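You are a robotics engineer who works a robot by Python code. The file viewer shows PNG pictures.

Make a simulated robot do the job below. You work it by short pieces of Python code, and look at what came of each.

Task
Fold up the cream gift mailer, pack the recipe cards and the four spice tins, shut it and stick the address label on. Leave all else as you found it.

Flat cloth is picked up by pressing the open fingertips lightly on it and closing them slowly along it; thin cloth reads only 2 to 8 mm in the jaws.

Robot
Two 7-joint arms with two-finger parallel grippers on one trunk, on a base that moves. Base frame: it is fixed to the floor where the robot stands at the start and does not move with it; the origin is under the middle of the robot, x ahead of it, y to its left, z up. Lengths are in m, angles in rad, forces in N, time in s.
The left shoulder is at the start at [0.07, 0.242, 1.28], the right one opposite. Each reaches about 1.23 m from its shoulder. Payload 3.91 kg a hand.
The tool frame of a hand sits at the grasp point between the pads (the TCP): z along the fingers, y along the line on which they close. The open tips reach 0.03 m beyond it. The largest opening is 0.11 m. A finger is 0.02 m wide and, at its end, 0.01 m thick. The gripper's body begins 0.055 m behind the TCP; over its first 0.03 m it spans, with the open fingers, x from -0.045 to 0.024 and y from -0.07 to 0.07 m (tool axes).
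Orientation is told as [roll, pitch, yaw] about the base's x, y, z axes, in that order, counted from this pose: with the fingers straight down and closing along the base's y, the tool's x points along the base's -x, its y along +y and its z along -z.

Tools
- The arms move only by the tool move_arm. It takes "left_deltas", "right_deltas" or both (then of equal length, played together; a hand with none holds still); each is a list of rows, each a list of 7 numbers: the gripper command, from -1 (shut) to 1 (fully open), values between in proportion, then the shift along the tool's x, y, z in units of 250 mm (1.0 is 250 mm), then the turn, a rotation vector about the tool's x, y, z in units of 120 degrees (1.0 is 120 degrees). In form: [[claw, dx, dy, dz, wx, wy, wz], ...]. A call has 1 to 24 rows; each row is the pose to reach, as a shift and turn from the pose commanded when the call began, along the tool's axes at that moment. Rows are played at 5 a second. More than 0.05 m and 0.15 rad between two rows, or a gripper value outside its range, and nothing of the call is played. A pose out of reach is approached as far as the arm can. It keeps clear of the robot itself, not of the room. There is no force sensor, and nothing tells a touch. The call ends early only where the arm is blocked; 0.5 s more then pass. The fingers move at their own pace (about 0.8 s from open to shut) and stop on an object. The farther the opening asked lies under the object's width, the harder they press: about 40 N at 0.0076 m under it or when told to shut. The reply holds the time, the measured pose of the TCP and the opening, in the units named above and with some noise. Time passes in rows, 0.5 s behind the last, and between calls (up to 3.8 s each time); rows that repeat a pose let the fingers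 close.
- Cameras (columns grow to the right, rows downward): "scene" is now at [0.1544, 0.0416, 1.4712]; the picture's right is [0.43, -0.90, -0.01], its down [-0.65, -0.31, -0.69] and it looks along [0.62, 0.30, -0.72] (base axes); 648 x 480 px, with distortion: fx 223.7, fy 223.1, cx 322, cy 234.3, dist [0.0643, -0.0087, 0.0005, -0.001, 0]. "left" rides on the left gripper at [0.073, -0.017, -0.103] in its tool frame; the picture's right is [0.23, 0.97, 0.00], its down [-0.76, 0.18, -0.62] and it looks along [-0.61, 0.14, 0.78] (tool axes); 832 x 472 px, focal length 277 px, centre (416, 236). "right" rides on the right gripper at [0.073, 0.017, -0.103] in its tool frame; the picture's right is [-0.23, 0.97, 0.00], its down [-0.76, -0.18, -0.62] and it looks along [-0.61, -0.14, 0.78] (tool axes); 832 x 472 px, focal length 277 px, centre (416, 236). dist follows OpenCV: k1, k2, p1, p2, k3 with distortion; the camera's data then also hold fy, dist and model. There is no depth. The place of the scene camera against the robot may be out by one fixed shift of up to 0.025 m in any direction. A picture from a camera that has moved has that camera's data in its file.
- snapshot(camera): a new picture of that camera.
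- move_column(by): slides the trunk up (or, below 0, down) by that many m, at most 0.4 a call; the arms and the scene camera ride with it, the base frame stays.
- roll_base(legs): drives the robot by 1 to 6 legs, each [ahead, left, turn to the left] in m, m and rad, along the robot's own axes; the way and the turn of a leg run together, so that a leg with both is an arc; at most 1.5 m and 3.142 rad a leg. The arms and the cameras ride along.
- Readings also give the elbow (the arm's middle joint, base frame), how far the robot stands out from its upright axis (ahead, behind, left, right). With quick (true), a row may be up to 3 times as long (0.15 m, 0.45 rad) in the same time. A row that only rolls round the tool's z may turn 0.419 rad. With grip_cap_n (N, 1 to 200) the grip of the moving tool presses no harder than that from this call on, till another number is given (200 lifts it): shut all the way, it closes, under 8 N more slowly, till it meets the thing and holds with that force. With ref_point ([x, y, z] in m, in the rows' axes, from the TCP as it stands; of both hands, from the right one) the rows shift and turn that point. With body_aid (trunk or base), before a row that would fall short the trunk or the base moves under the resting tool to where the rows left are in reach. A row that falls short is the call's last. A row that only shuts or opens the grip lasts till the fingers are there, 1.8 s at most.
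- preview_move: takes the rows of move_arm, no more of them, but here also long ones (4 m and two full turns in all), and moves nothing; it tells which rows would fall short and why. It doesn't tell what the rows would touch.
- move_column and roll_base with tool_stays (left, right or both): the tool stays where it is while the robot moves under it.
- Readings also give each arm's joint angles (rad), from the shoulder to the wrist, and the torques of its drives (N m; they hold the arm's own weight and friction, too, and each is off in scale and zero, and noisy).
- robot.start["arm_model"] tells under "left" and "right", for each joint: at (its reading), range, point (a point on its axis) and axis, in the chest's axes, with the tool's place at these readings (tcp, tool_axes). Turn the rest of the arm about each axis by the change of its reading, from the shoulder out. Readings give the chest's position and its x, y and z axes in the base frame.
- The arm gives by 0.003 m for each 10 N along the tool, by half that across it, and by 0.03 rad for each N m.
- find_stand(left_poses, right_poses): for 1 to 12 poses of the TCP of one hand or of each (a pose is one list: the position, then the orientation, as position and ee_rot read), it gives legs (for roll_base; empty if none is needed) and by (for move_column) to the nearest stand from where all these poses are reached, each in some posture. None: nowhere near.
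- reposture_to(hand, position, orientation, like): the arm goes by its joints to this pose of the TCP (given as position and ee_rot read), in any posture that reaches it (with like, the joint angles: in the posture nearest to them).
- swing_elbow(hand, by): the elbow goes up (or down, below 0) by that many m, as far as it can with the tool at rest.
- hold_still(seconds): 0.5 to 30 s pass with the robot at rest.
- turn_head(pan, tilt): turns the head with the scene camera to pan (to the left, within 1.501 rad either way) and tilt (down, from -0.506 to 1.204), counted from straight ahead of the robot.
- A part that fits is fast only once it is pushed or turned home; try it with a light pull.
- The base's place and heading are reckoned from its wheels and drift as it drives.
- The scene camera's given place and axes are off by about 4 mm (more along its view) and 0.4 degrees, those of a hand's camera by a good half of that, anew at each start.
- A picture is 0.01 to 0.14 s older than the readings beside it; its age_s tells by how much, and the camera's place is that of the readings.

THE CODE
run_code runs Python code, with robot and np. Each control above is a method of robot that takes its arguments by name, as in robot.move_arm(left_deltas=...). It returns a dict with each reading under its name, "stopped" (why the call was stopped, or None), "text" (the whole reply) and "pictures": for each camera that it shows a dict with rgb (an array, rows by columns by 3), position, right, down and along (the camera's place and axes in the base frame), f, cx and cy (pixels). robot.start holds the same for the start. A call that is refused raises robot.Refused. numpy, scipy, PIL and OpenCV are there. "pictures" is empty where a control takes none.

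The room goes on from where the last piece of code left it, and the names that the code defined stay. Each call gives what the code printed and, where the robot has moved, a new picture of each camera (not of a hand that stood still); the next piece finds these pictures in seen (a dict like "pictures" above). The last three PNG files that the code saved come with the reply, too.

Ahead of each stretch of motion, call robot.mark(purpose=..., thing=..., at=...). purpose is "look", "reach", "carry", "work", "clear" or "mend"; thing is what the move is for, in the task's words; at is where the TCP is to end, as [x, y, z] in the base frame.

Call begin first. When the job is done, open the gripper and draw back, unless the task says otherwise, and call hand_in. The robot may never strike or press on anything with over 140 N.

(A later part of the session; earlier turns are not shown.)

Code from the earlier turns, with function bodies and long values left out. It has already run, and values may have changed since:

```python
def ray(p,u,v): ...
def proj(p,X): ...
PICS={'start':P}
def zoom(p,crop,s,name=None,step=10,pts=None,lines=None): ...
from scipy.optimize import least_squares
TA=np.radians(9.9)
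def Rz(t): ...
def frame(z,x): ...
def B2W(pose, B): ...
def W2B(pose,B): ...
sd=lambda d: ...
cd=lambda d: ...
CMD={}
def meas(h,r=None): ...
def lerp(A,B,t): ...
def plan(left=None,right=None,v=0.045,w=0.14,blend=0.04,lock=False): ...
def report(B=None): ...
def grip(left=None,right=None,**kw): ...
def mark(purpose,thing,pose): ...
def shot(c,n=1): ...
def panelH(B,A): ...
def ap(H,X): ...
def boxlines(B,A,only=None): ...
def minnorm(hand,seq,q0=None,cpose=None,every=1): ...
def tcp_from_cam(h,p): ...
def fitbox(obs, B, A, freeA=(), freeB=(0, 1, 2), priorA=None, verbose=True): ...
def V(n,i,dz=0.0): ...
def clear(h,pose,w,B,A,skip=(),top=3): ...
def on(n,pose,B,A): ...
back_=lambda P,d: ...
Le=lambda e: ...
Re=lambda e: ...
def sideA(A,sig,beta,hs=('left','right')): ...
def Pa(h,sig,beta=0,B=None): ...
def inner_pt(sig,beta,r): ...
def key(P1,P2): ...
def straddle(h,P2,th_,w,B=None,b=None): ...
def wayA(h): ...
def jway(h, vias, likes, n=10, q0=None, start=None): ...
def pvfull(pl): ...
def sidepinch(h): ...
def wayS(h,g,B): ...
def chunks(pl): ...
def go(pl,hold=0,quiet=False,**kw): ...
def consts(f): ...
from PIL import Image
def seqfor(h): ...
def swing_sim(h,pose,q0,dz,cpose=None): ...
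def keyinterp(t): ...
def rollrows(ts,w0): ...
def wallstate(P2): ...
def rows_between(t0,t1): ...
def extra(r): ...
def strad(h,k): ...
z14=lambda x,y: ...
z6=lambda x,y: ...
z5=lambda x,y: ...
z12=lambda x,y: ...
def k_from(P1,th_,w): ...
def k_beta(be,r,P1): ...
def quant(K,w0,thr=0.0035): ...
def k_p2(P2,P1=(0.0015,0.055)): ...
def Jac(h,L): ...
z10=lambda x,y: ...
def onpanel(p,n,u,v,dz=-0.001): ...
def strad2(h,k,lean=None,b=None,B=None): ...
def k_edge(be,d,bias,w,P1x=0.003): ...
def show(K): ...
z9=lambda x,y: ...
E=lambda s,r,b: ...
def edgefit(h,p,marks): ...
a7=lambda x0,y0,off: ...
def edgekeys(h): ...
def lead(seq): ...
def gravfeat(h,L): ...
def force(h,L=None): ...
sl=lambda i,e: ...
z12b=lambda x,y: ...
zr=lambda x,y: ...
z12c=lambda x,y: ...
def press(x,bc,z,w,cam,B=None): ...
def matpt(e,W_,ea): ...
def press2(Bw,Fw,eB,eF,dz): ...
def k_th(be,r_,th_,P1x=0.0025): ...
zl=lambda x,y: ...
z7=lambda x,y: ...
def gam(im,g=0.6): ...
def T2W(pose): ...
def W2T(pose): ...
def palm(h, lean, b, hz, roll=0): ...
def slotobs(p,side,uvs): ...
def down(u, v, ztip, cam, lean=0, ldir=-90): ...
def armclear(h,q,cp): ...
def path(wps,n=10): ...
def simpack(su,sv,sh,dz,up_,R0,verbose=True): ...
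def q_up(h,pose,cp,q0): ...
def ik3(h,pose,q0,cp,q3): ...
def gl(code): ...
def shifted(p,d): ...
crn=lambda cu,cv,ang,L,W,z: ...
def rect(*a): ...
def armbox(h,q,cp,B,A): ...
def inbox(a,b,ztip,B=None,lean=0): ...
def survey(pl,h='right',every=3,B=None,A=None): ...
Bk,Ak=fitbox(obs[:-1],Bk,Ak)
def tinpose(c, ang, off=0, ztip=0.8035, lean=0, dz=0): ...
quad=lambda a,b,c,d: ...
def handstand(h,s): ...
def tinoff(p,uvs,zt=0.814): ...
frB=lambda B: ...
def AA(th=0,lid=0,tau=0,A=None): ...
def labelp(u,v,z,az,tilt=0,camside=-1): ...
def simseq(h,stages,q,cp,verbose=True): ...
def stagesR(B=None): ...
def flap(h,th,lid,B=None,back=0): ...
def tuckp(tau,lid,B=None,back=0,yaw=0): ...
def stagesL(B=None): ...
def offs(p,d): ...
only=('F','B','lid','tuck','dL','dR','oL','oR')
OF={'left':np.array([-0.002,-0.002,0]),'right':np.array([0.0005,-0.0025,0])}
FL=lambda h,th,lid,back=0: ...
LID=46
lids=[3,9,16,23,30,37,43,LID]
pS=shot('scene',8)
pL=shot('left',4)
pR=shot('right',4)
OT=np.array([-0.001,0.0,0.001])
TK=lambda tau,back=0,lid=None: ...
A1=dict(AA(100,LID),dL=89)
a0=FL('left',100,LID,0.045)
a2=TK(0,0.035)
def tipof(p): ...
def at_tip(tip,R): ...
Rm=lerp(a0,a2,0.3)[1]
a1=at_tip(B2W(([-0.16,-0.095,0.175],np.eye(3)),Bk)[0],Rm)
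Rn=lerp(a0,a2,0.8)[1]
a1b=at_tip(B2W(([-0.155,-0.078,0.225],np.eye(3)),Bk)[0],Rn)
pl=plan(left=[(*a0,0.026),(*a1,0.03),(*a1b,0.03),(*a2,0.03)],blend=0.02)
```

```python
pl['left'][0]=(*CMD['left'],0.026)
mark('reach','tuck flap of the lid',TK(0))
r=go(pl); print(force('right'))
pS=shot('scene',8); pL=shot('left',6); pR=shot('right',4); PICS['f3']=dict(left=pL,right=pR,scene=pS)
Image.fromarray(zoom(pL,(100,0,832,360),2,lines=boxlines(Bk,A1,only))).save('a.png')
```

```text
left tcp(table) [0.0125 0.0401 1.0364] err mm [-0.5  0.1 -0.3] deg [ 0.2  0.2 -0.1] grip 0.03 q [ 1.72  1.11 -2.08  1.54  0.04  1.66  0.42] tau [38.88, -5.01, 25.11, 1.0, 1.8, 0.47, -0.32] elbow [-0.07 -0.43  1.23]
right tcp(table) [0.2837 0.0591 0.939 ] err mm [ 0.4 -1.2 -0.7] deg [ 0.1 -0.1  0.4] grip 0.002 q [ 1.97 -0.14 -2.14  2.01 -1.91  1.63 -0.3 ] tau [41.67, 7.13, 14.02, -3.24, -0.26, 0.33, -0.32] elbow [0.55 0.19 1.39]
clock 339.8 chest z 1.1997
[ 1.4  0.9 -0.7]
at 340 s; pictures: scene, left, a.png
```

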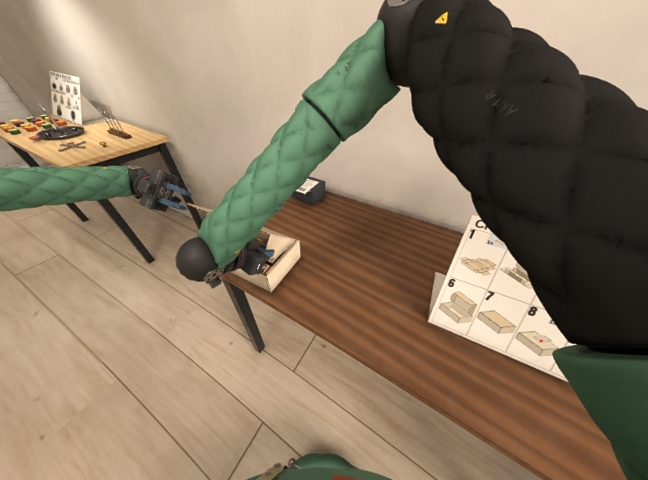

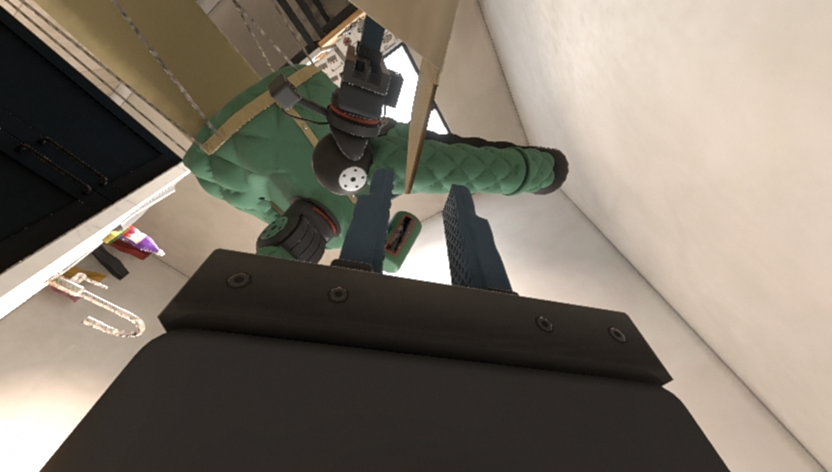

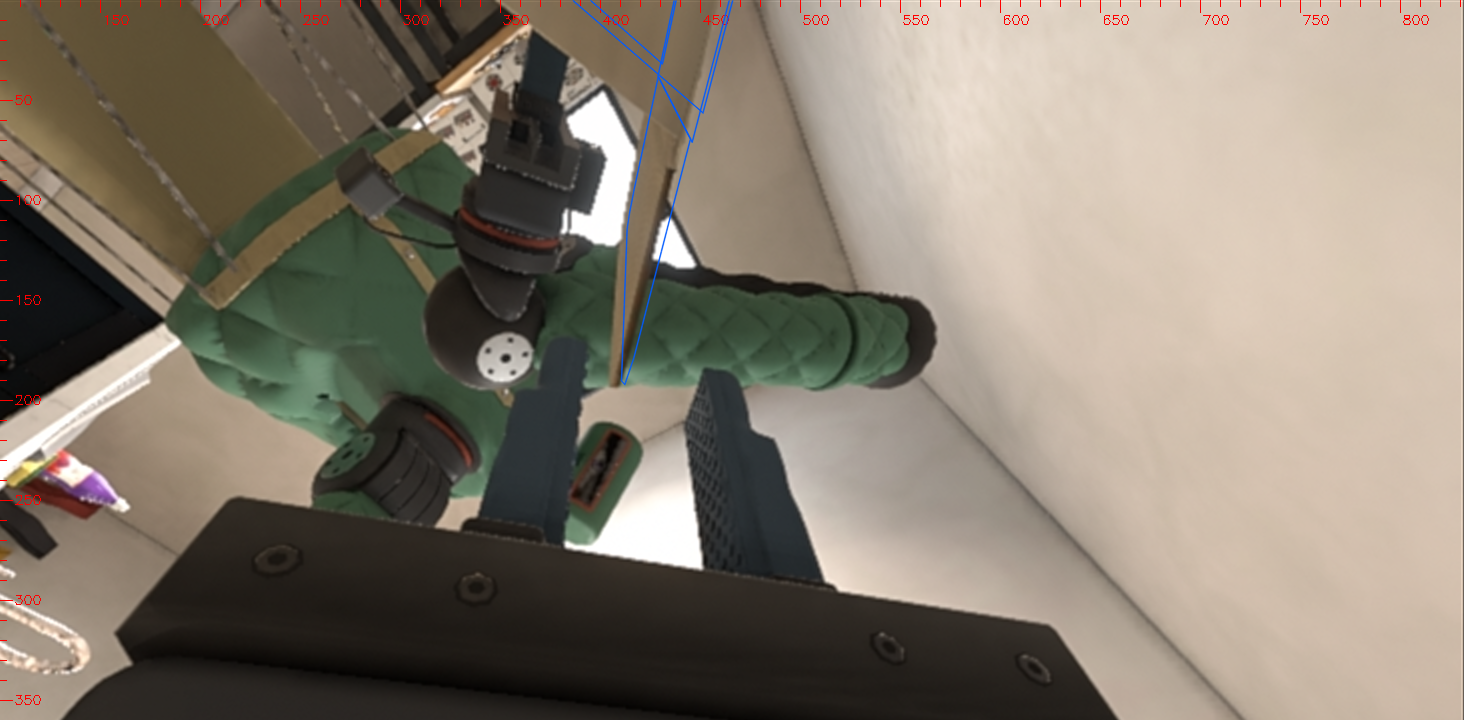

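```python
Image.fromarray(gam(zoom(pL,(340,0,480,210),5,lines=boxlines(Bk,A1,only)),0.8)).save('a.png')
Image.fromarray(zoom(pS,(170,170,320,310),7,lines=boxlines(Bk,A1,only))).save('b.png')
Image.fromarray(gam(zoom(pR,(250,0,832,300),2.5,lines=boxlines(Bk,A1,only)),0.7)).save('c.png')
```

```text
at 340 s; pictures: a.png, b.png, c.png
```

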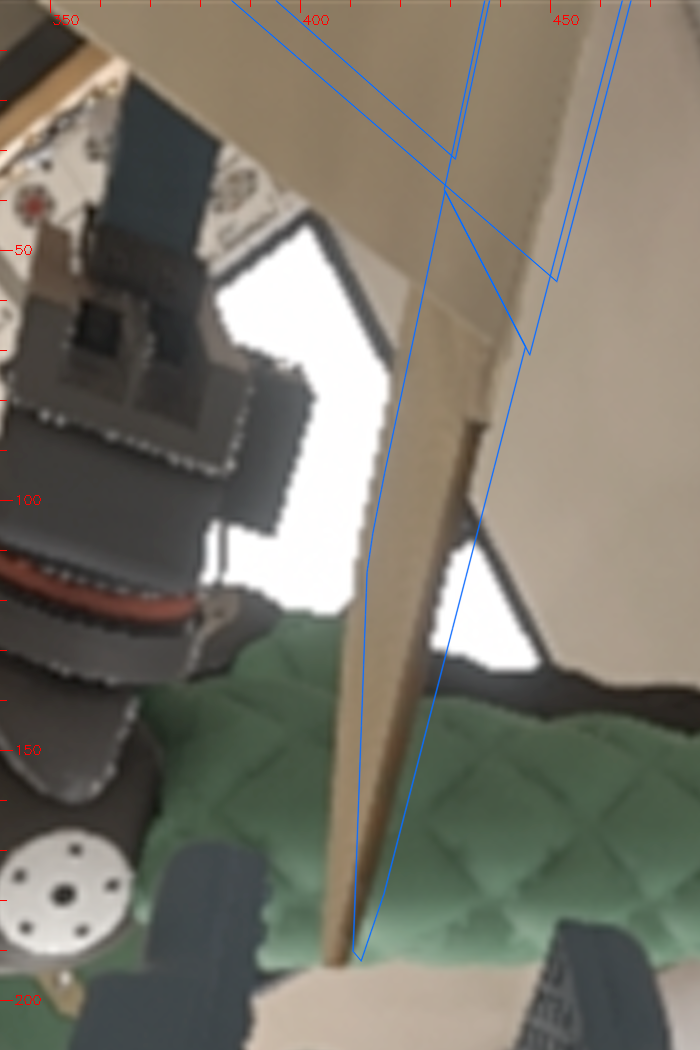

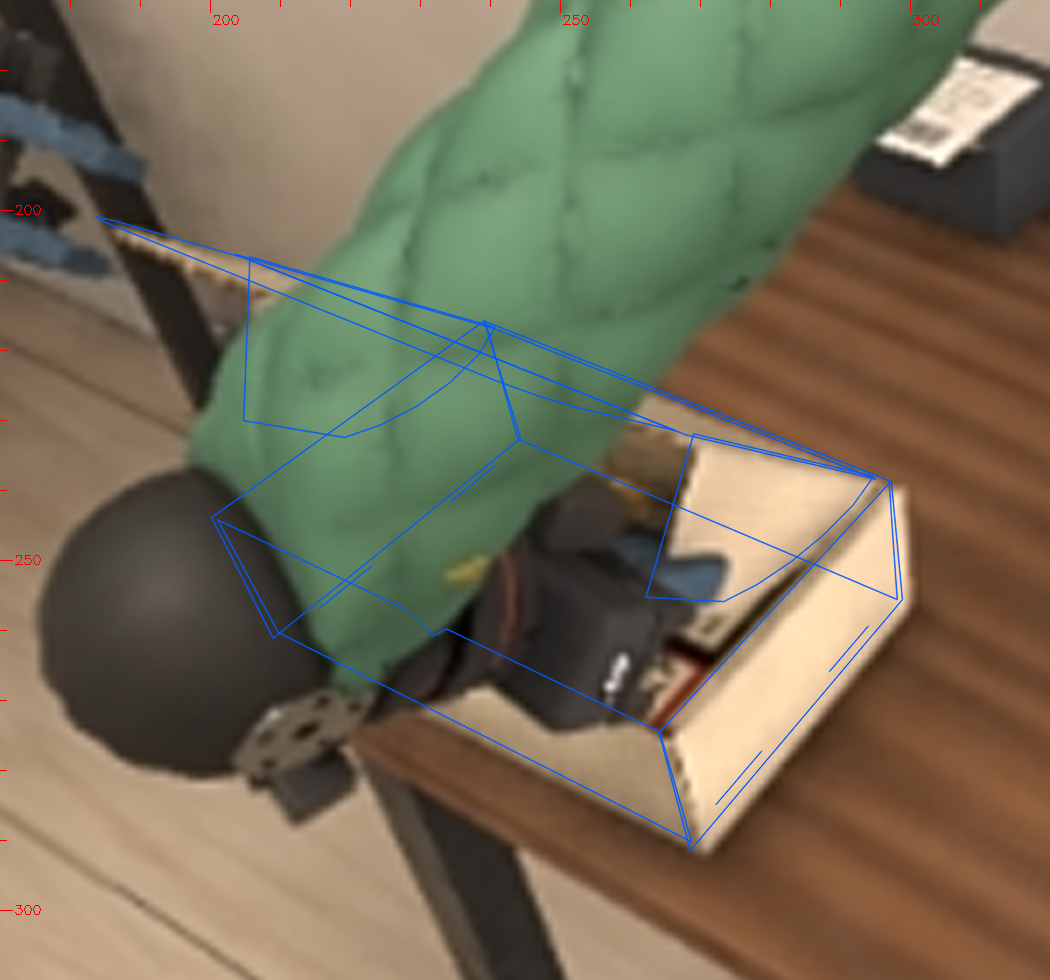

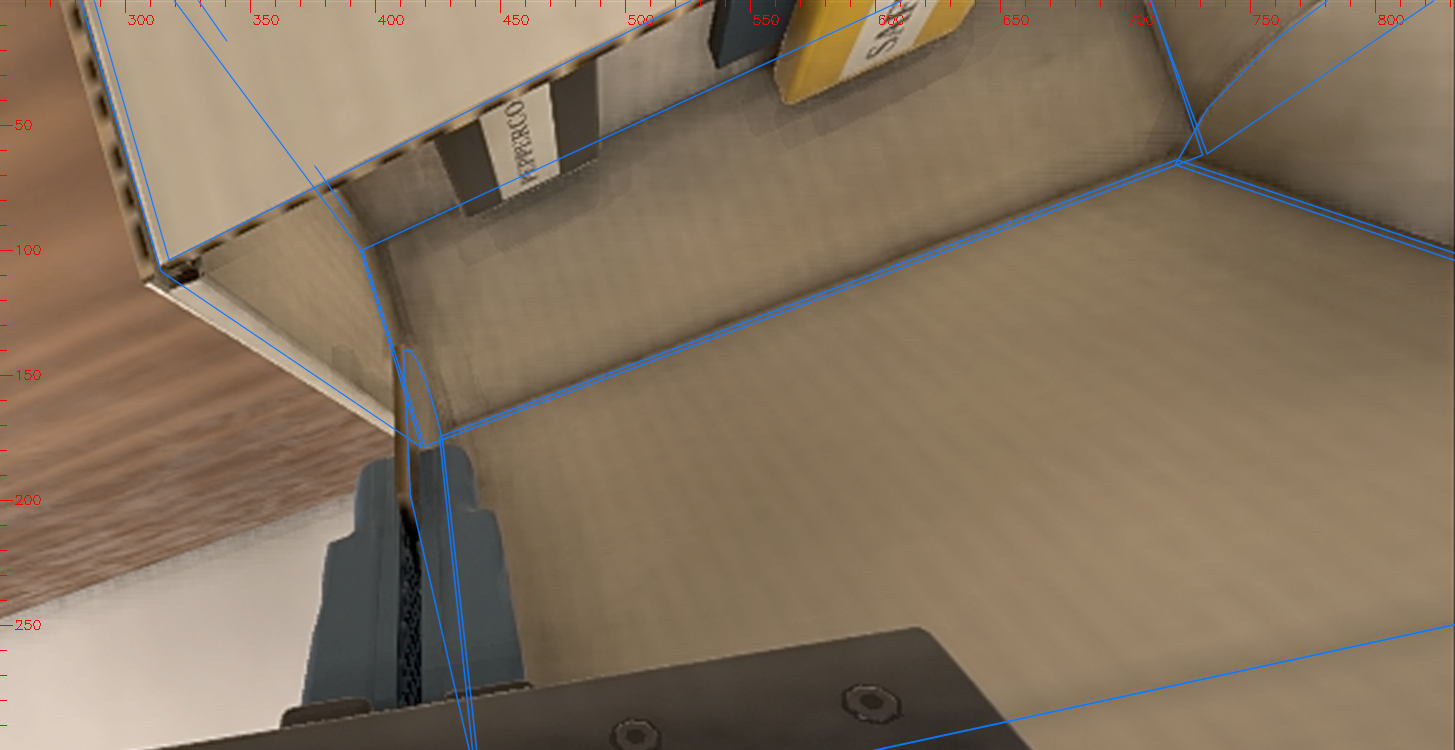

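```python
o_=np.array([0,0,-0.0011])
obs=[(pL,'lid',V('lid',3),439,69,2),(pL,'tuck',V('tuck',0),435,84.5,2),(pS,'oR',V('oR',0)+o_,270.3,292,0.7),(pS,'oR',V('oR',3)+o_,300.3,255.7,0.7),(pS,'oR',V('oR',2)+o_,299,239.5,0.7),
     (pR,'oR',V('oR',1)+o_,307.5,114,2),(pR,'lid',np.array([-0.1178,0.1614,0.001]),722,63,2),(pR,'dR',V('dR',5),409.5,137,3)]
Bl,Al=fitbox(obs,Bk,dict(A1),freeA=('lid',))
Image.fromarray(gam(zoom(pL,(340,0,480,210),4,lines=boxlines(Bl,Al,only)),0.8)).save('a.png')
# the tuck's end as the left camera sees it, in the tool's frame
t=meas('left'); t=tcp_from_cam('left',pL); Hn=panelH(Bl,Al)['tuck']
for n_,X in(('root',V('tuck',0)),('corner',V('tuck',7)),('tip',V('tuck',5))): print(n_,np.round((ap(Hn,X)-t[0])@t[1],4))
```

```text
B [0.1759 0.1083 2.3413 0.     0.     0.    ] A {'F': 89.0, 'B': 88.2, 'eFR': 90.0, 'eFL': 90.0, 'eBR': 90.0, 'eBL': 90.0, 'lid': 46.4, 'oL': 90.0, 'sL': 90.0, 'iL': 90.0, 'oR': 90.0, 'sR': 90.0, 'iR': 90.0, 'dL': 89.0, 'dR': 100.0, 'tuck': 0.0} res [-0.7  2.9  1.1 -5.7 -0.4 -0.1 -1.3 -0.1 -1.7 -1.1 -1.1  0.1  0.4 -1.6 -0.8  1.2]
root [ 0.0543 -0.0021  0.0508]
corner [-0.0041 -0.0025  0.0517]
tip [-0.0226 -0.0023  0.0707]
at 340 s; pictures: a.png
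```

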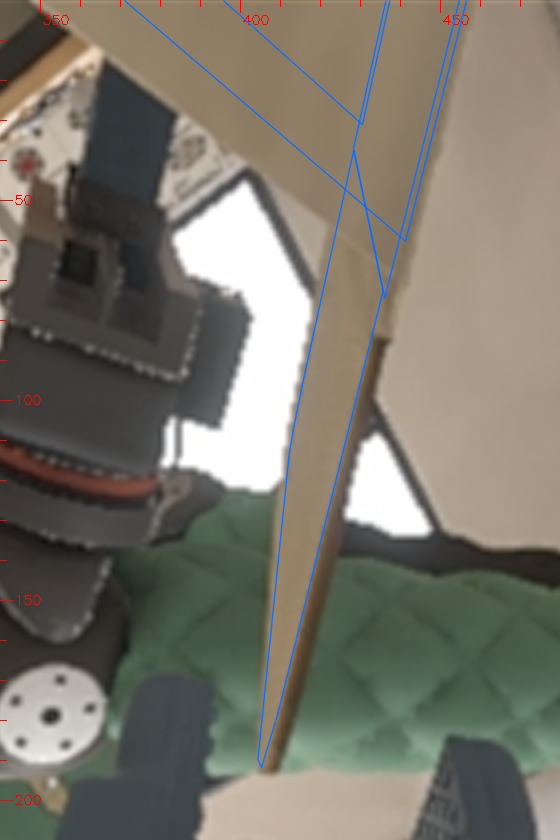

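```python
LID=46.4
Hl=panelH(Bl,Al)['lid']; sdir=Hl[:3,1]; OTw=sdir*0.0025
def TK(tau,back=0,lid=None):
    p,R=tuckp(tau,LID if lid is None else lid,B=Bl,back=back); return (p+OTw,R)
r=go({'left':[(*TK(0,0.018),0.024),(*TK(0,0.004),0.024),(*TK(0),0.024),(*TK(0),0.0)]},quiet=True)
print(r['left_grip_width'])
if r['left_grip_width']>0.004: r=grip(left=0.0,quiet=True); print(r['left_grip_width'])
print(force('left'),force('right')); report()
RCP=0.056; PLEAN=25
def push(tau,lid,gap=0.0,B=None,rc=None,a=0.0,lean=None):
    B=B or Bl; lean=PLEAN if lean is None else lean
    Ew=ap(panelH(B,AA(89,lid,tau))['tuck'],np.array([a,0.3208+(rc or RCP),-0.0011-gap]))+OTw*0.5
    R=B2W((np.zeros(3),frame([0,sd(lean),-cd(lean)],[0,-cd(lean),-sd(lean)])),B)[1]
    return at_tip(Ew+0.0085*R[:,0],R)
def boffs(p,d,B=None): return (p[0]+Rz(TA+np.radians((B or Bl)[2]))@np.array(d,float),p[1])
WAIT=boffs(push(88,LID),[0,-0.056,0.018])
A2=dict(AA(89,LID))
b0=back_(CMD['right'],0.05) if False else (CMD['right'][0]-0.05*CMD['right'][1][:,2],CMD['right'][1])
b1=at_tip(B2W(([0.08,-0.125,0.165],np.eye(3)),Bl)[0],lerp(b0,WAIT,0.3)[1])
pl=plan(right=[(*b0,0.026),(*b1,0.026),(*WAIT,0.0)],blend=0.02); pl['right']=[(*CMD['right'],0.026)]+pl['right']
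print(len(pl['right']),pvfull(pl)); minnorm('right',pl['right'],every=3)
print([clear('right',s[:2],s[2],Bl,A2,top=1)[0] for s in pl['right']])
print([clear('right',WAIT,0.0,Bl,AA(89,LID,t),top=1)[0] for t in range(0,100,15)])
```

```text
0.0015
[ 1.1 -0.2  1. ] [0.8 1.6 0.5]
left tcp(table) [0.0505 0.0341 1.0363] err mm [-1.4  0.2 -0.1] deg [ 0.2  0.3 -0.2] grip 0.0015 q [ 1.74  1.13 -2.09  1.64  0.03  1.57  0.41] tau [36.61, -6.07, 23.32, 1.55, 1.57, 0.69, -0.31] elbow [-0.07 -0.44  1.23]
right tcp(table) [0.2837 0.0594 0.9387] err mm [ 0.4 -0.9 -1. ] deg [ 0.1 -0.1  0.4] grip 0.002 q [ 1.97 -0.15 -2.14  2.01 -1.91  1.63 -0.3 ] tau [39.75, 7.08, 14.07, -3.02, -0.27, 0.65, -0.15] elbow [0.55 0.19 1.39]
clock 341.3 chest z 1.1996
7 every row is in reach
0 [ 1.96 -0.14 -2.15  2.   -1.91  1.62 -0.32] 0.000 [0.54 0.19 1.38]
3 [ 1.97 -0.18 -1.97  1.99 -1.76  1.62 -0.4 ] 0.000 [0.53 0.17 1.4 ]
6 [ 1.88 -0.14 -1.86  1.81 -1.64  1.49 -0.73] 0.000 [0.53 0.19 1.36]
[(-3, 'dR', 'fin-'), (-2, 'dR', 'tip-'), (40, 'dR', 'tip-'), (70, 'tuck', 'block'), (68, 'tuck', 'block'), (62, 'tuck', 'block'), (60, 'tuck', 'block')]
[(60, 'tuck', 'block'), (50, 'tuck', 'fin-'), (34, 'tuck', 'fin-'), (24, 'tuck', 'tip+'), (20, 'tuck', 'tip+'), (35, 'tuck', 'tip-'), (55, 'tuck', 'tip-')]
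at 341 s; pictures: scene, left
```

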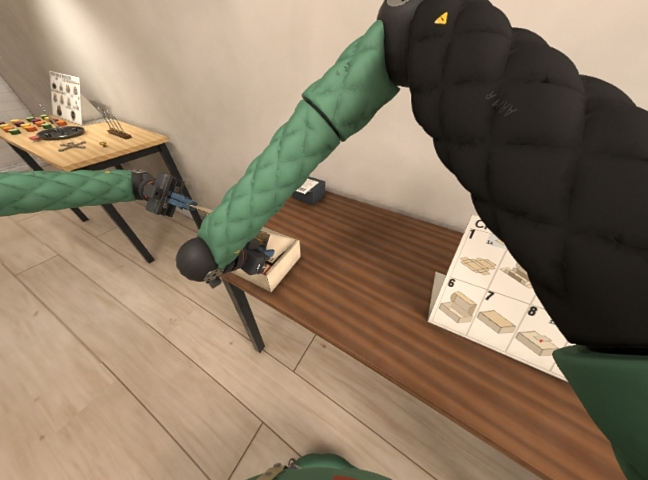

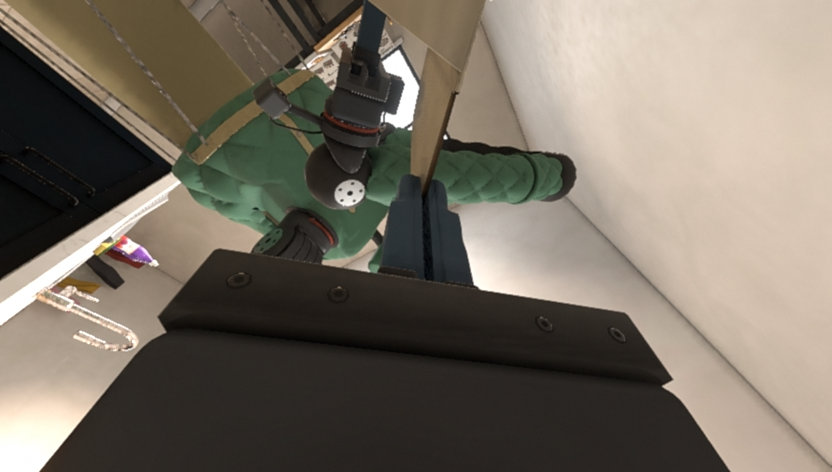

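```python
pl=plan(right=[(*b0,0.034),(*b1,0.03),(*WAIT,0.0)],blend=0.02); pl['right']=[(*CMD['right'],0.034)]+pl['right']
mark('reach','tuck flap of the lid',WAIT)
r=go(pl,quiet=True); print(force('left'),r['left_joint torques'])
mark('work','tuck flap of the lid',TK(86))
r=go({'left':[(*TK(t),0.0) for t in(4,11,19,27,35,43,51,59,67,75,82,86)]}); print(force('left'))
pS=shot('scene',8); pL=shot('left',6); pR=shot('right',6); PICS['f4']=dict(left=pL,right=pR,scene=pS)
A3=AA(89,LID,86)
Image.fromarray(zoom(pS,(130,170,330,320),5,lines=boxlines(Bl,A3,only))).save('b.png')
Image.fromarray(np.vstack([zoom(pL,(0,0,832,330),1.7,lines=boxlines(Bl,A3,only)),zoom(pR,(0,0,832,330),1.7,lines=boxlines(Bl,A3,only))])).save('a.png')
```

```text
[-1.7 -1.   2.4] [35.94, -6.19, 23.35, 2.79, 1.08, -0.28, -0.33]
left tcp(table) [0.051  0.0323 0.9596] err mm [-1.   1.6 -0.4] deg [-0.5  0.  -0.2] grip 0.0017 q [ 1.43  1.14 -1.82  1.59 -0.09  1.57 -1.08] tau [38.28, 7.16, 25.39, 5.37, 1.76, 0.45, -0.46] elbow [-0.07 -0.44  1.16]
right tcp(table) [ 0.1813 -0.041   0.9975] err mm [-0.6 -2.  -2.6] deg [0.1 0.1 0. ] grip 0.0 q [ 1.88 -0.15 -1.85  1.83 -1.65  1.51 -0.7 ] tau [42.02, 7.53, 18.94, -3.74, -0.29, 0.5, -0.16] elbow [0.54 0.19 1.36]
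clock 346.3 chest z 1.201
[-1.   0.1 -2.2]
at 346 s; pictures: scene, right, left, b.png, a.png
```

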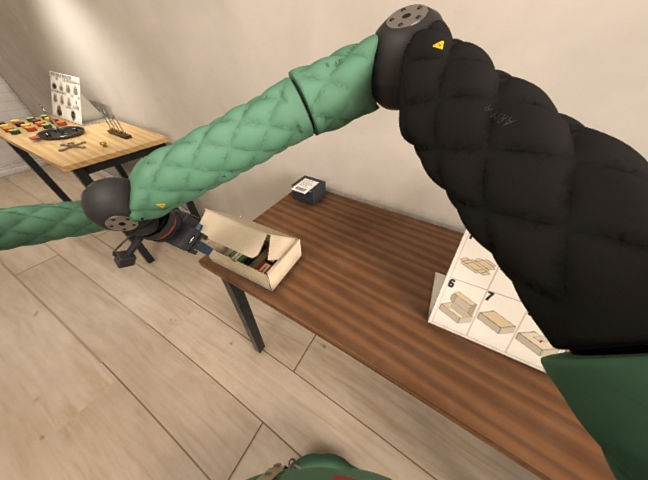

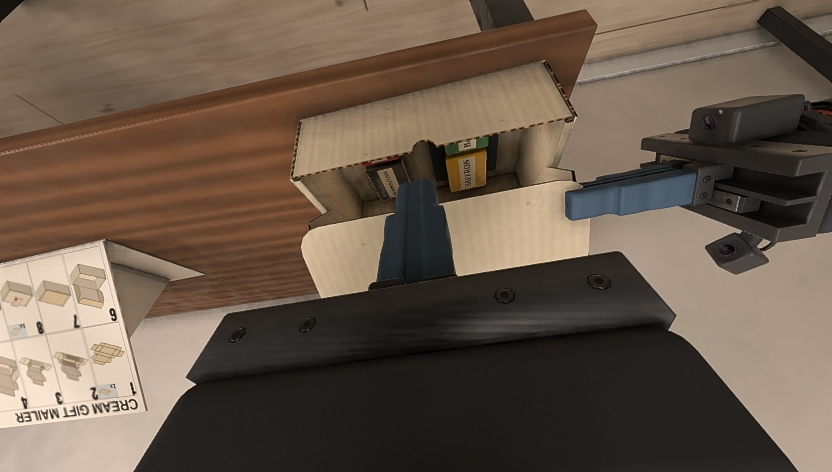

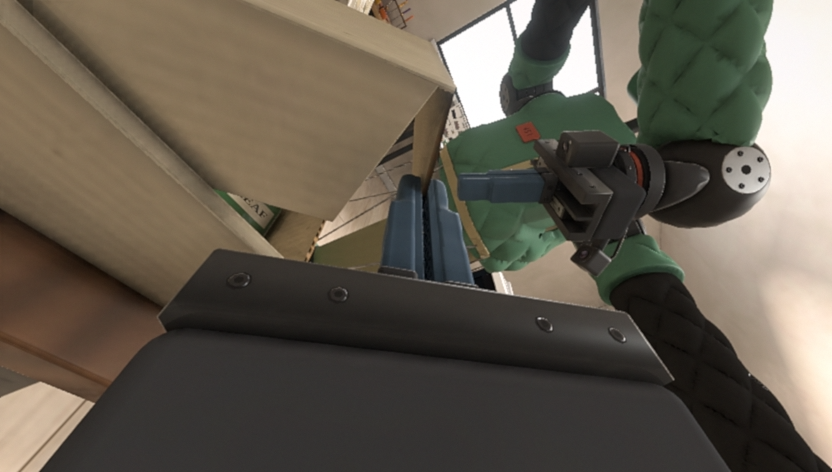

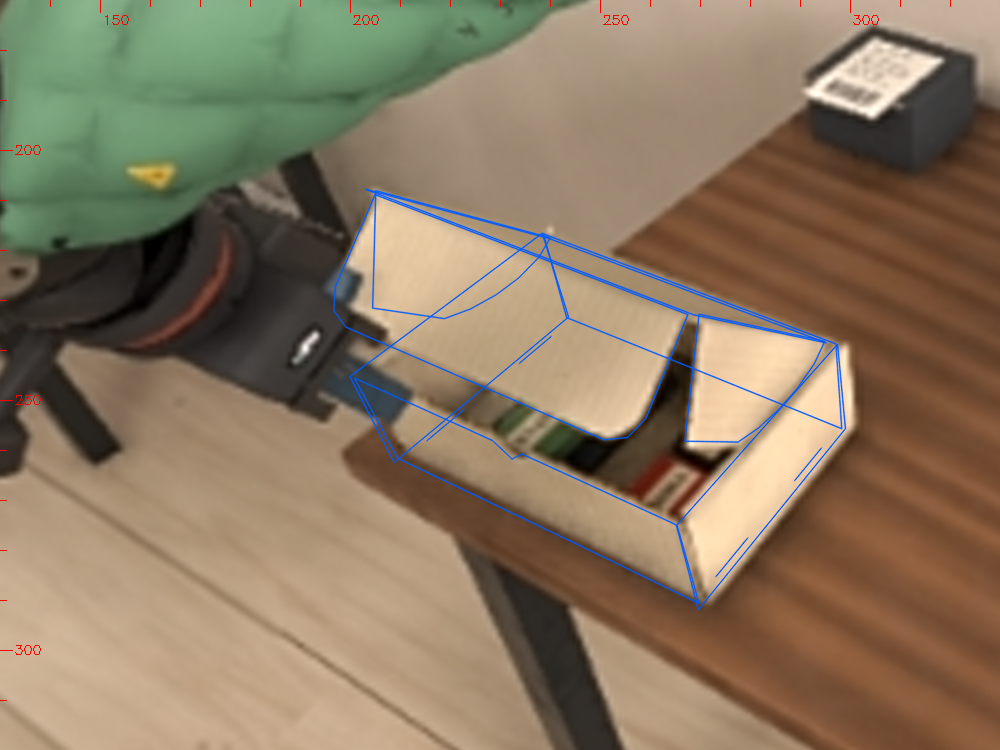

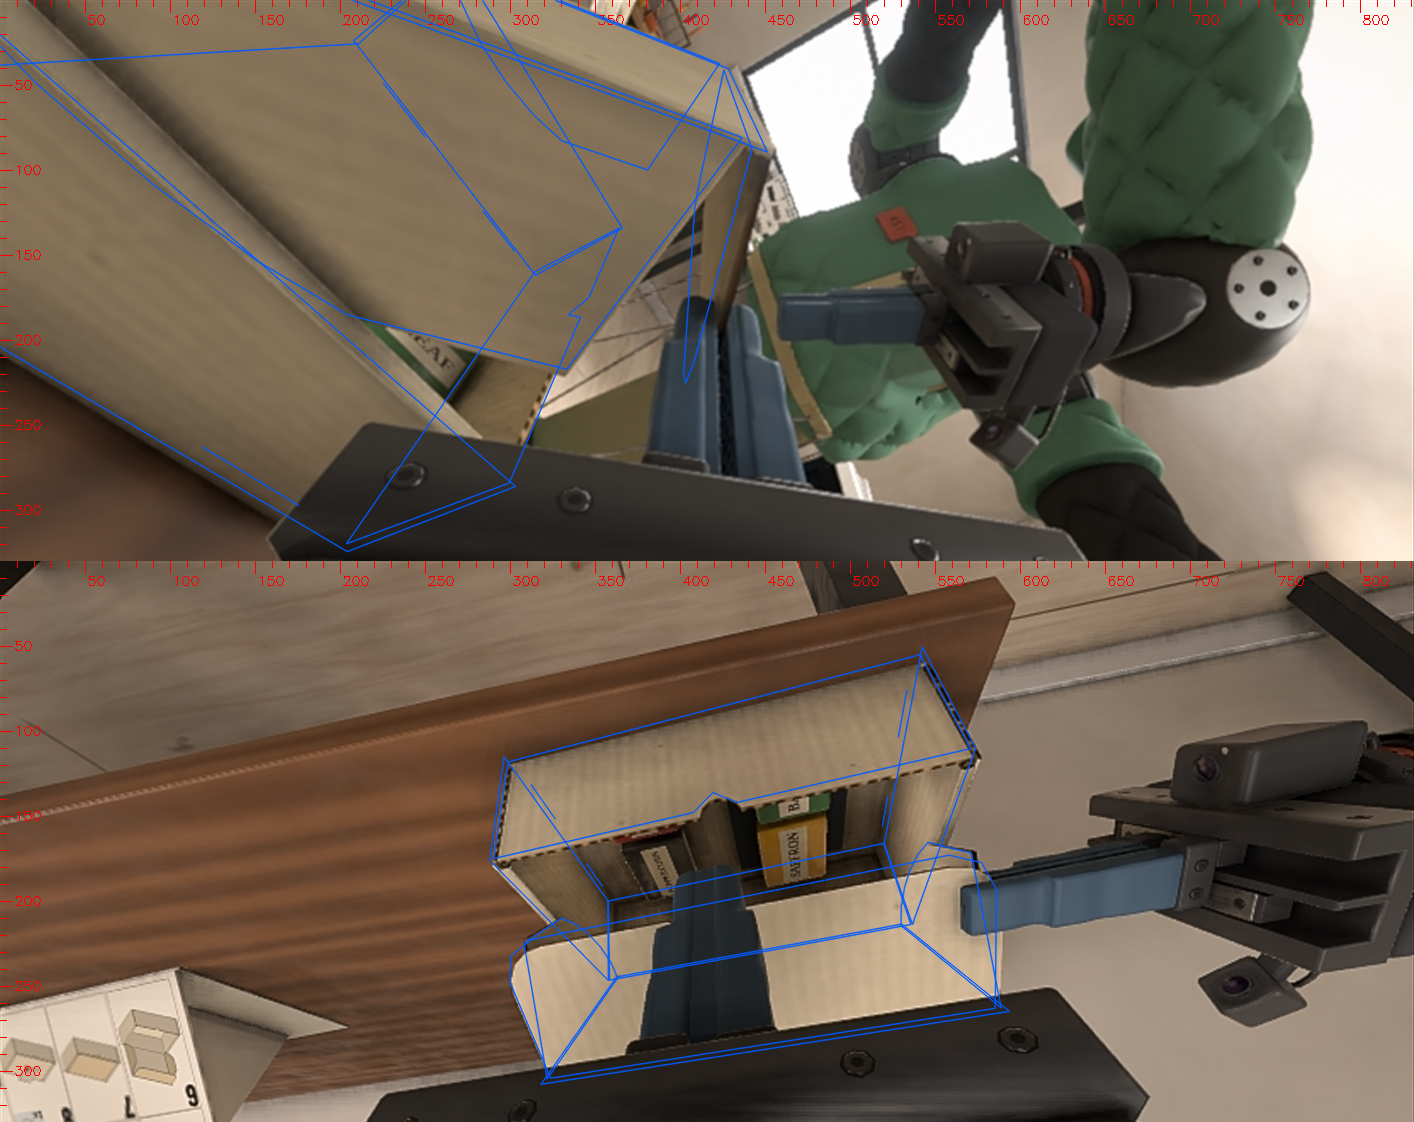

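```python
Image.fromarray(gam(zoom(pR,(270,40,620,310),4.2),0.9)).save('a.png')
Image.fromarray(gam(zoom(pL,(280,20,500,290),4),0.7)).save('b.png')
```

```text
at 346 s; pictures: a.png, b.png
```

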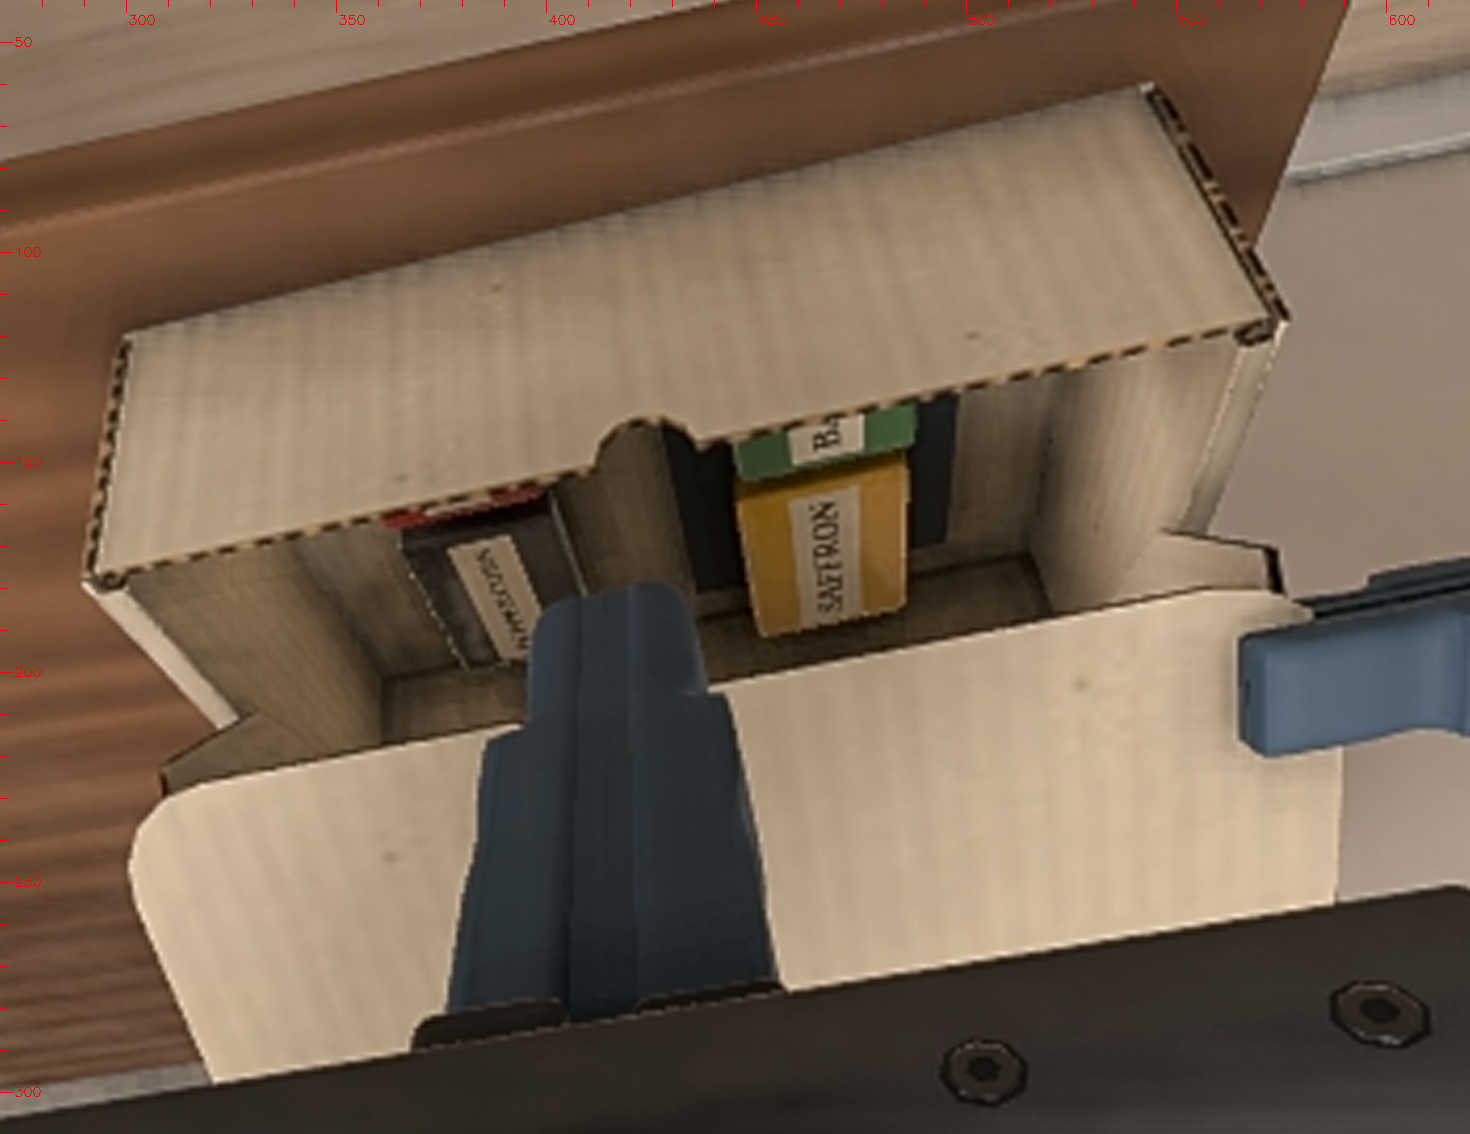

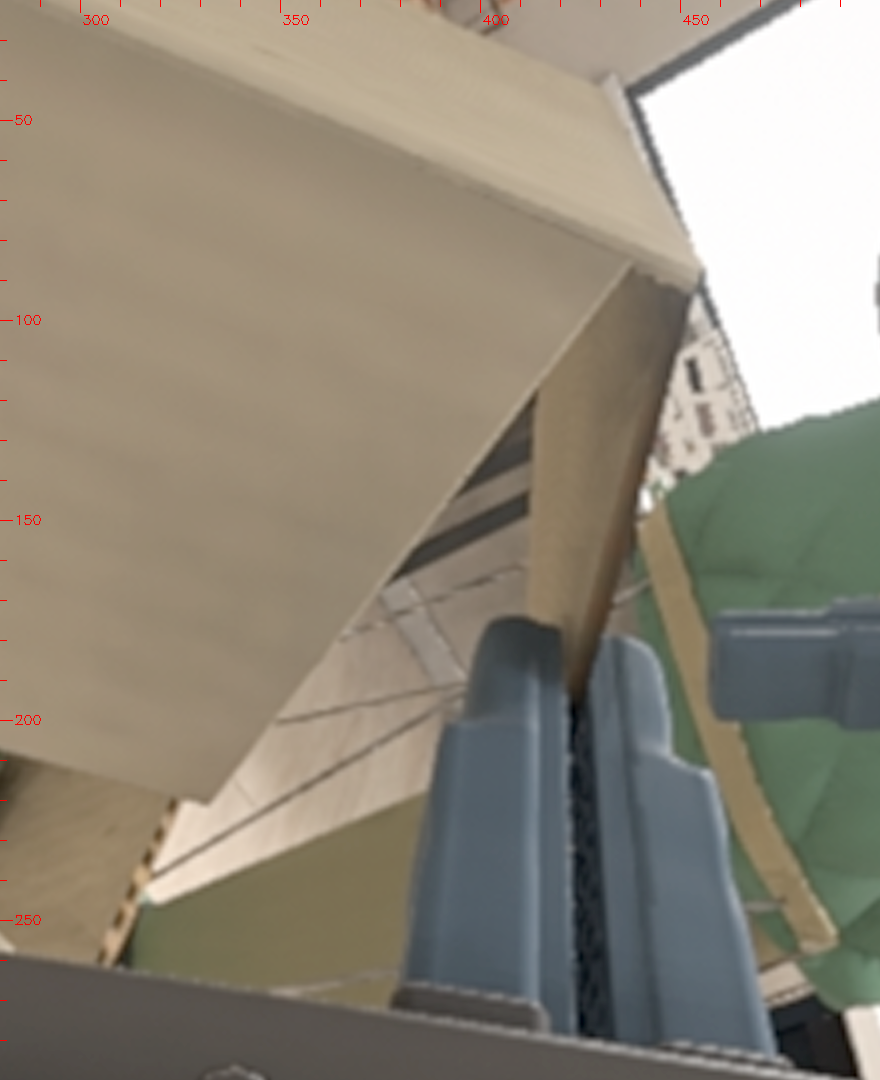

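```python
YT=0.397
obs=[(pR,'F',np.array([0.1247,-0.0802,-0.0011]),301.5,119),(pR,'F',np.array([-0.1247,-0.0802,-0.0011]),542,60.5),(pR,'oR',V('oR',1)+o_,290,179.5),(pR,'oL',V('oL',1)+o_,577,116.5),
     (pR,'F',np.array([0.0114,-0.1614,0]),411,151.5),(pR,'F',np.array([-0.0114,-0.1614,0]),437,146),
     (pR,'dR',V('dR',6),308.5,224),(pR,'dR',V('dR',5),330,209),(pR,'dL',V('dL',6),573,171),(pR,'dL',V('dL',5),547,166.5),
     (pR,'tuck',np.array([0.092,YT,0]),317,227,2),(pR,'tuck',np.array([-0.092,YT,0]),560,180.5,2),
     (pL,'dL',V('dL',6),332,221,3),(pL,'dL',V('dL',7),437,85.5,3),(pL,'lid',V('lid',3),455,90,3)]
Bm,Am=fitbox(obs,Bl,dict(A3),freeA=('lid','tuck','F','dL','dR','oL','oR'))
print('left TCP in tuck flat coords (reading, camera):')
Hn=panelH(Bm,Am)['tuck']
for t in(meas('left'),tcp_from_cam('left',pL),CMD['left']): print(np.round(ap(np.linalg.inv(Hn),tipof(t)),4),np.round(Hn[:3,:3].T@t[1][:,0],3))
print(np.round(W2B(meas('right'),Bm)[0],4),np.round(W2B(tcp_from_cam('right',pR),Bm)[0],4))
```

```text
B [0.1738 0.113  2.3333 0.     0.     0.    ] A {'F': 90.2, 'B': 88.2, 'eFR': 90.0, 'eFL': 90.0, 'eBR': 90.0, 'eBL': 90.0, 'lid': 47.7, 'oL': 90.2, 'sL': 90.0, 'iL': 90.0, 'oR': 89.4, 'sR': 90.0, 'iR': 90.0, 'dL': 88.5, 'dR': 86.5, 'tuck': 79.5} res [ 0.5 -1.3 -0.5 -5.  -0.1 -0.4 -0.6 -2.7  0.2  0.2 -0.8 -0.1 -0.   0.1  0.5  1.7 -0.5 -0.2  0.2 -0.6 -0.4  0.1  0.2 -0.9 -3.6 -1.2 -3.1 -2.2 -3.9 -1.6]
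left TCP in tuck flat coords (reading, camera):
[-0.096   0.3764  0.0005] [ 0.004 -0.997 -0.081]
[-0.0955  0.3778 -0.0006] [ 0.004 -0.997 -0.079]
[-0.095   0.3773 -0.0008] [-0.    -0.996 -0.091]
[ 0.0012 -0.1541  0.1965] [ 0.0031 -0.1563  0.1974]
at 346 s; pictures: none, as the robot has not moved
```

```python
def fit2(obs,B,A,freeA,pinch=None,verbose=True):
    def mk(x):
        B_=(B[0]+x[0]*1e-3,B[1]+x[1]*1e-3,B[2]+x[2]*0.3,0,0,0); A_=dict(A)
        for i,n in enumerate(freeA): A_[n]=A.get(n,0)+x[3+i]
        return B_,A_
    def f(x):
        B_,A_=mk(x); Hs=panelH(B_,A_); o=[]
        for ob in obs: o+=list((proj(ob[0],ap(Hs[ob[1]],ob[2]))-ob[3:5])/(ob[5] if len(ob)>5 else 1))
        if pinch is not None:
            Hn=Hs['tuck']; o+=[ap(np.linalg.inv(Hn),tipof(pinch))[2]/0.001,np.degrees((Hn[:3,:3].T@pinch[1][:,0])[2])/1.0]
        return np.r_[o,x*0.01]
    s=least_squares(f,np.zeros(3+len(freeA))); B_,A_=mk(s.x)
    if verbose: print('B',np.round(B_[:3],4),{k:round(float(A_[k]),1) for k in freeA},'res',np.round(s.fun[:2*len(obs)+2],1))
    return B_,A_
obs2=[o for i,o in enumerate(obs) if i not in(1,10,11)]+[(pR,'tuck',np.array([0.092,YT,0]),317,227,4),(pR,'tuck',np.array([-0.092,YT,0]),560,180.5,4)]
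Bm,Am=fit2(obs2,Bm,Am,('lid','tuck','F','B','dL','dR'),meas('left'))
Hn=panelH(Bm,Am)['tuck']; print(np.round(ap(np.linalg.inv(Hn),tipof(meas('left'))),4))
# where the tuck's tip edge really lies: cut the right camera's rays with the tuck's plane
for uv in((317,227),(400,211.5),(500,192),(560,180.5)):
    o,d=ray(pR,*uv); Hi=np.linalg.inv(Hn); o2=ap(Hi,o); d2=Hi[:3,:3]@d; print(np.round(o2+d2*(-0.001-o2[2])/d2[2],4))
Image.fromarray(np.vstack([zoom(pL,(150,0,650,300),2.5,lines=boxlines(Bm,Am,only)),zoom(pR,(200,20,700,320),2.5,lines=boxlines(Bm,Am,only))])).save('a.png')
```

```text
B [0.1739 0.1143 2.0432] {'lid': 41.1, 'tuck': 85.3, 'F': 89.3, 'B': 93.3, 'dL': 90.2, 'dR': 89.1} res [ 1.1 -0.8  0.6 -0.  -1.1 -0.8  0.4  0.1 -0.5 -0.1 -0.3 -0.4  0.2 -0.1  0.1  0.  -0.1 -1.8  0.4 -0.6  0.2 -0.9 -0.6 -0.5 -0.1 -0.5 -0.1 -0.8 -0.1 -0.3]
[-0.0958  0.3759 -0.0001]
[ 0.0919  0.3956 -0.001 ]
[ 0.0242  0.395  -0.001 ]
[-0.0504  0.395  -0.001 ]
[-0.0919  0.3948 -0.001 ]
at 346 s; pictures: a.png
```

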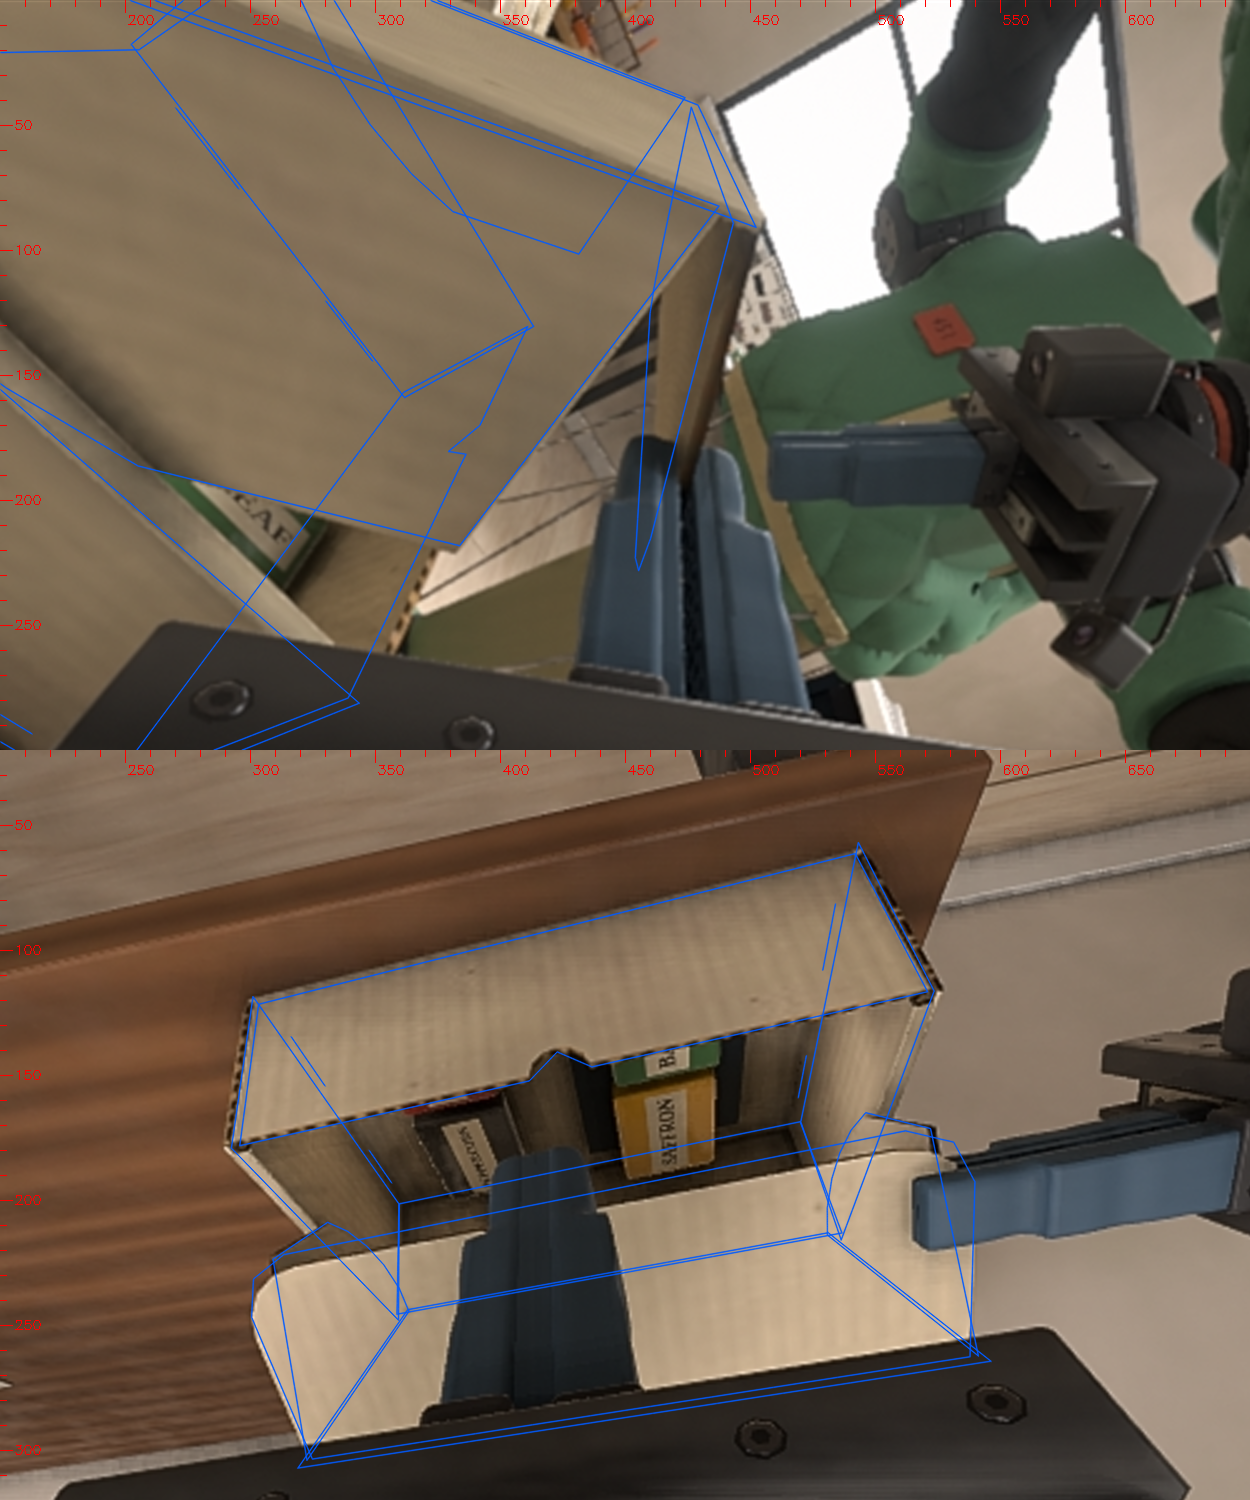

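```python
def AM_(phi,tau,Bw=None):
    Bw=Am['B'] if Bw is None else Bw; return dict(Am,B=Bw,lid=180-phi-Bw,tuck=tau)
PHI0=180-Am['B']-Am['lid']; TAU0=Am['tuck']
Hn0=panelH(Bm,Am)['tuck']; Hi0=np.linalg.inv(Hn0); flatL=(ap(Hi0,CMD['left'][0]),Hi0[:3,:3]@CMD['left'][1])
TK2=lambda phi,tau:on('tuck',flatL,Bm,AM_(phi,tau))
def pushE(b,z,lean=18,a=0.0,B=None):
    R=frame([0,sd(lean),-cd(lean)],[0,-cd(lean),-sd(lean)]); return B2W(at_tip(np.array([a,b,z])+0.0085*R[:,0],R),B or Bm)
def Eon(phi,tau,rc=0.054,gap=0.0): return W2B((ap(panelH(Bm,AM_(phi,tau))['tuck'],np.array([0,0.3208+rc,-0.0011-gap])),np.eye(3)),Bm)[0]
print(PHI0,TAU0,Eon(38,99),Eon(38,99,gap=0.012))
e=Eon(38,99,gap=0.012); NEAR=pushE(e[1],e[2])
n=5; xs=[0.15,0.4,0.65,0.88,1.0]
pl={'left':[(*TK2(PHI0+(38-PHI0)*x,TAU0+(99-TAU0)*x),0.0) for x in xs],'right':[(*lerp(CMD['right'],NEAR,x)[:2],0.0) for x in(0.1,0.3,0.58,0.85,1.0)]}
for k,x in enumerate(xs):
    A_=AM_(PHI0+(38-PHI0)*x,TAU0+(99-TAU0)*x); print(clear('left',pl['left'][k][:2],0.003,Bm,A_,skip=('tuck',),top=2),clear('right',pl['right'][k][:2],0.0,Bm,A_,top=2))
mark('work','tuck flap of the lid',TK2(38,99))
r=go(pl); print(force('left'),force('right'))
pS=shot('scene',8); pL=shot('left',6); pR=shot('right',6); PICS['f5']=dict(left=pL,right=pR,scene=pS); A4=AM_(38,99)
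Image.fromarray(np.vstack([zoom(pL,(150,0,750,300),2.2,lines=boxlines(Bm,A4,only)),zoom(pR,(150,0,750,300),2.2,lines=boxlines(Bm,A4,only))])).save('a.png')
```

```text
45.543759894789204 85.34328784245226 [ 0.     -0.0762  0.1315] [ 0.     -0.0867  0.1373]
[(5, 'dL', 'fin-'), (45, 'lid', 'fin-')] [(46, 'tuck', 'tip-'), (90, 'lid', 'tip-')]
[(2, 'dL', 'fin-'), (43, 'iL', 'fin-')] [(41, 'tuck', 'tip-'), (79, 'lid', 'tip-')]
[(-1, 'dL', 'fin-'), (37, 'iL', 'fin-')] [(30, 'tuck', 'tip-'), (65, 'lid', 'tip-')]
[(-2, 'dL', 'fin-'), (31, 'iL', 'fin-')] [(18, 'tuck', 'tip-'), (52, 'lid', 'fin-')]
[(-2, 'dL', 'fin-'), (28, 'iL', 'fin-')] [(12, 'tuck', 'tip-'), (45, 'lid', 'fin+')]
left tcp(table) [0.051  0.0319 0.9295] err mm [-1.  -0.4 -1.3] deg [-0.3 -0.1 -0.1] grip 0.0017 q [ 1.33  1.12 -1.75  1.56 -0.12  1.58 -1.47] tau [36.28, 10.31, 27.92, 4.26, 2.01, 0.59, -0.47] elbow [-0.07 -0.44  1.14]
right tcp(table) [0.1769 0.008  0.9629] err mm [-0.8 -2.3 -1.3] deg [0.2 0.1 0.1] grip 0.0 q [ 1.81 -0.07 -1.88  1.78 -1.65  1.42 -0.81] tau [44.05, 4.5, 17.87, -2.87, -0.21, 0.07, -0.32] elbow [0.56 0.23 1.32]
clock 347.8 chest z 1.2041
[ 2.  -2.4 -1.6] [0.4 0.6 0.5]
at 348 s; pictures: scene, right, left, a.png
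```

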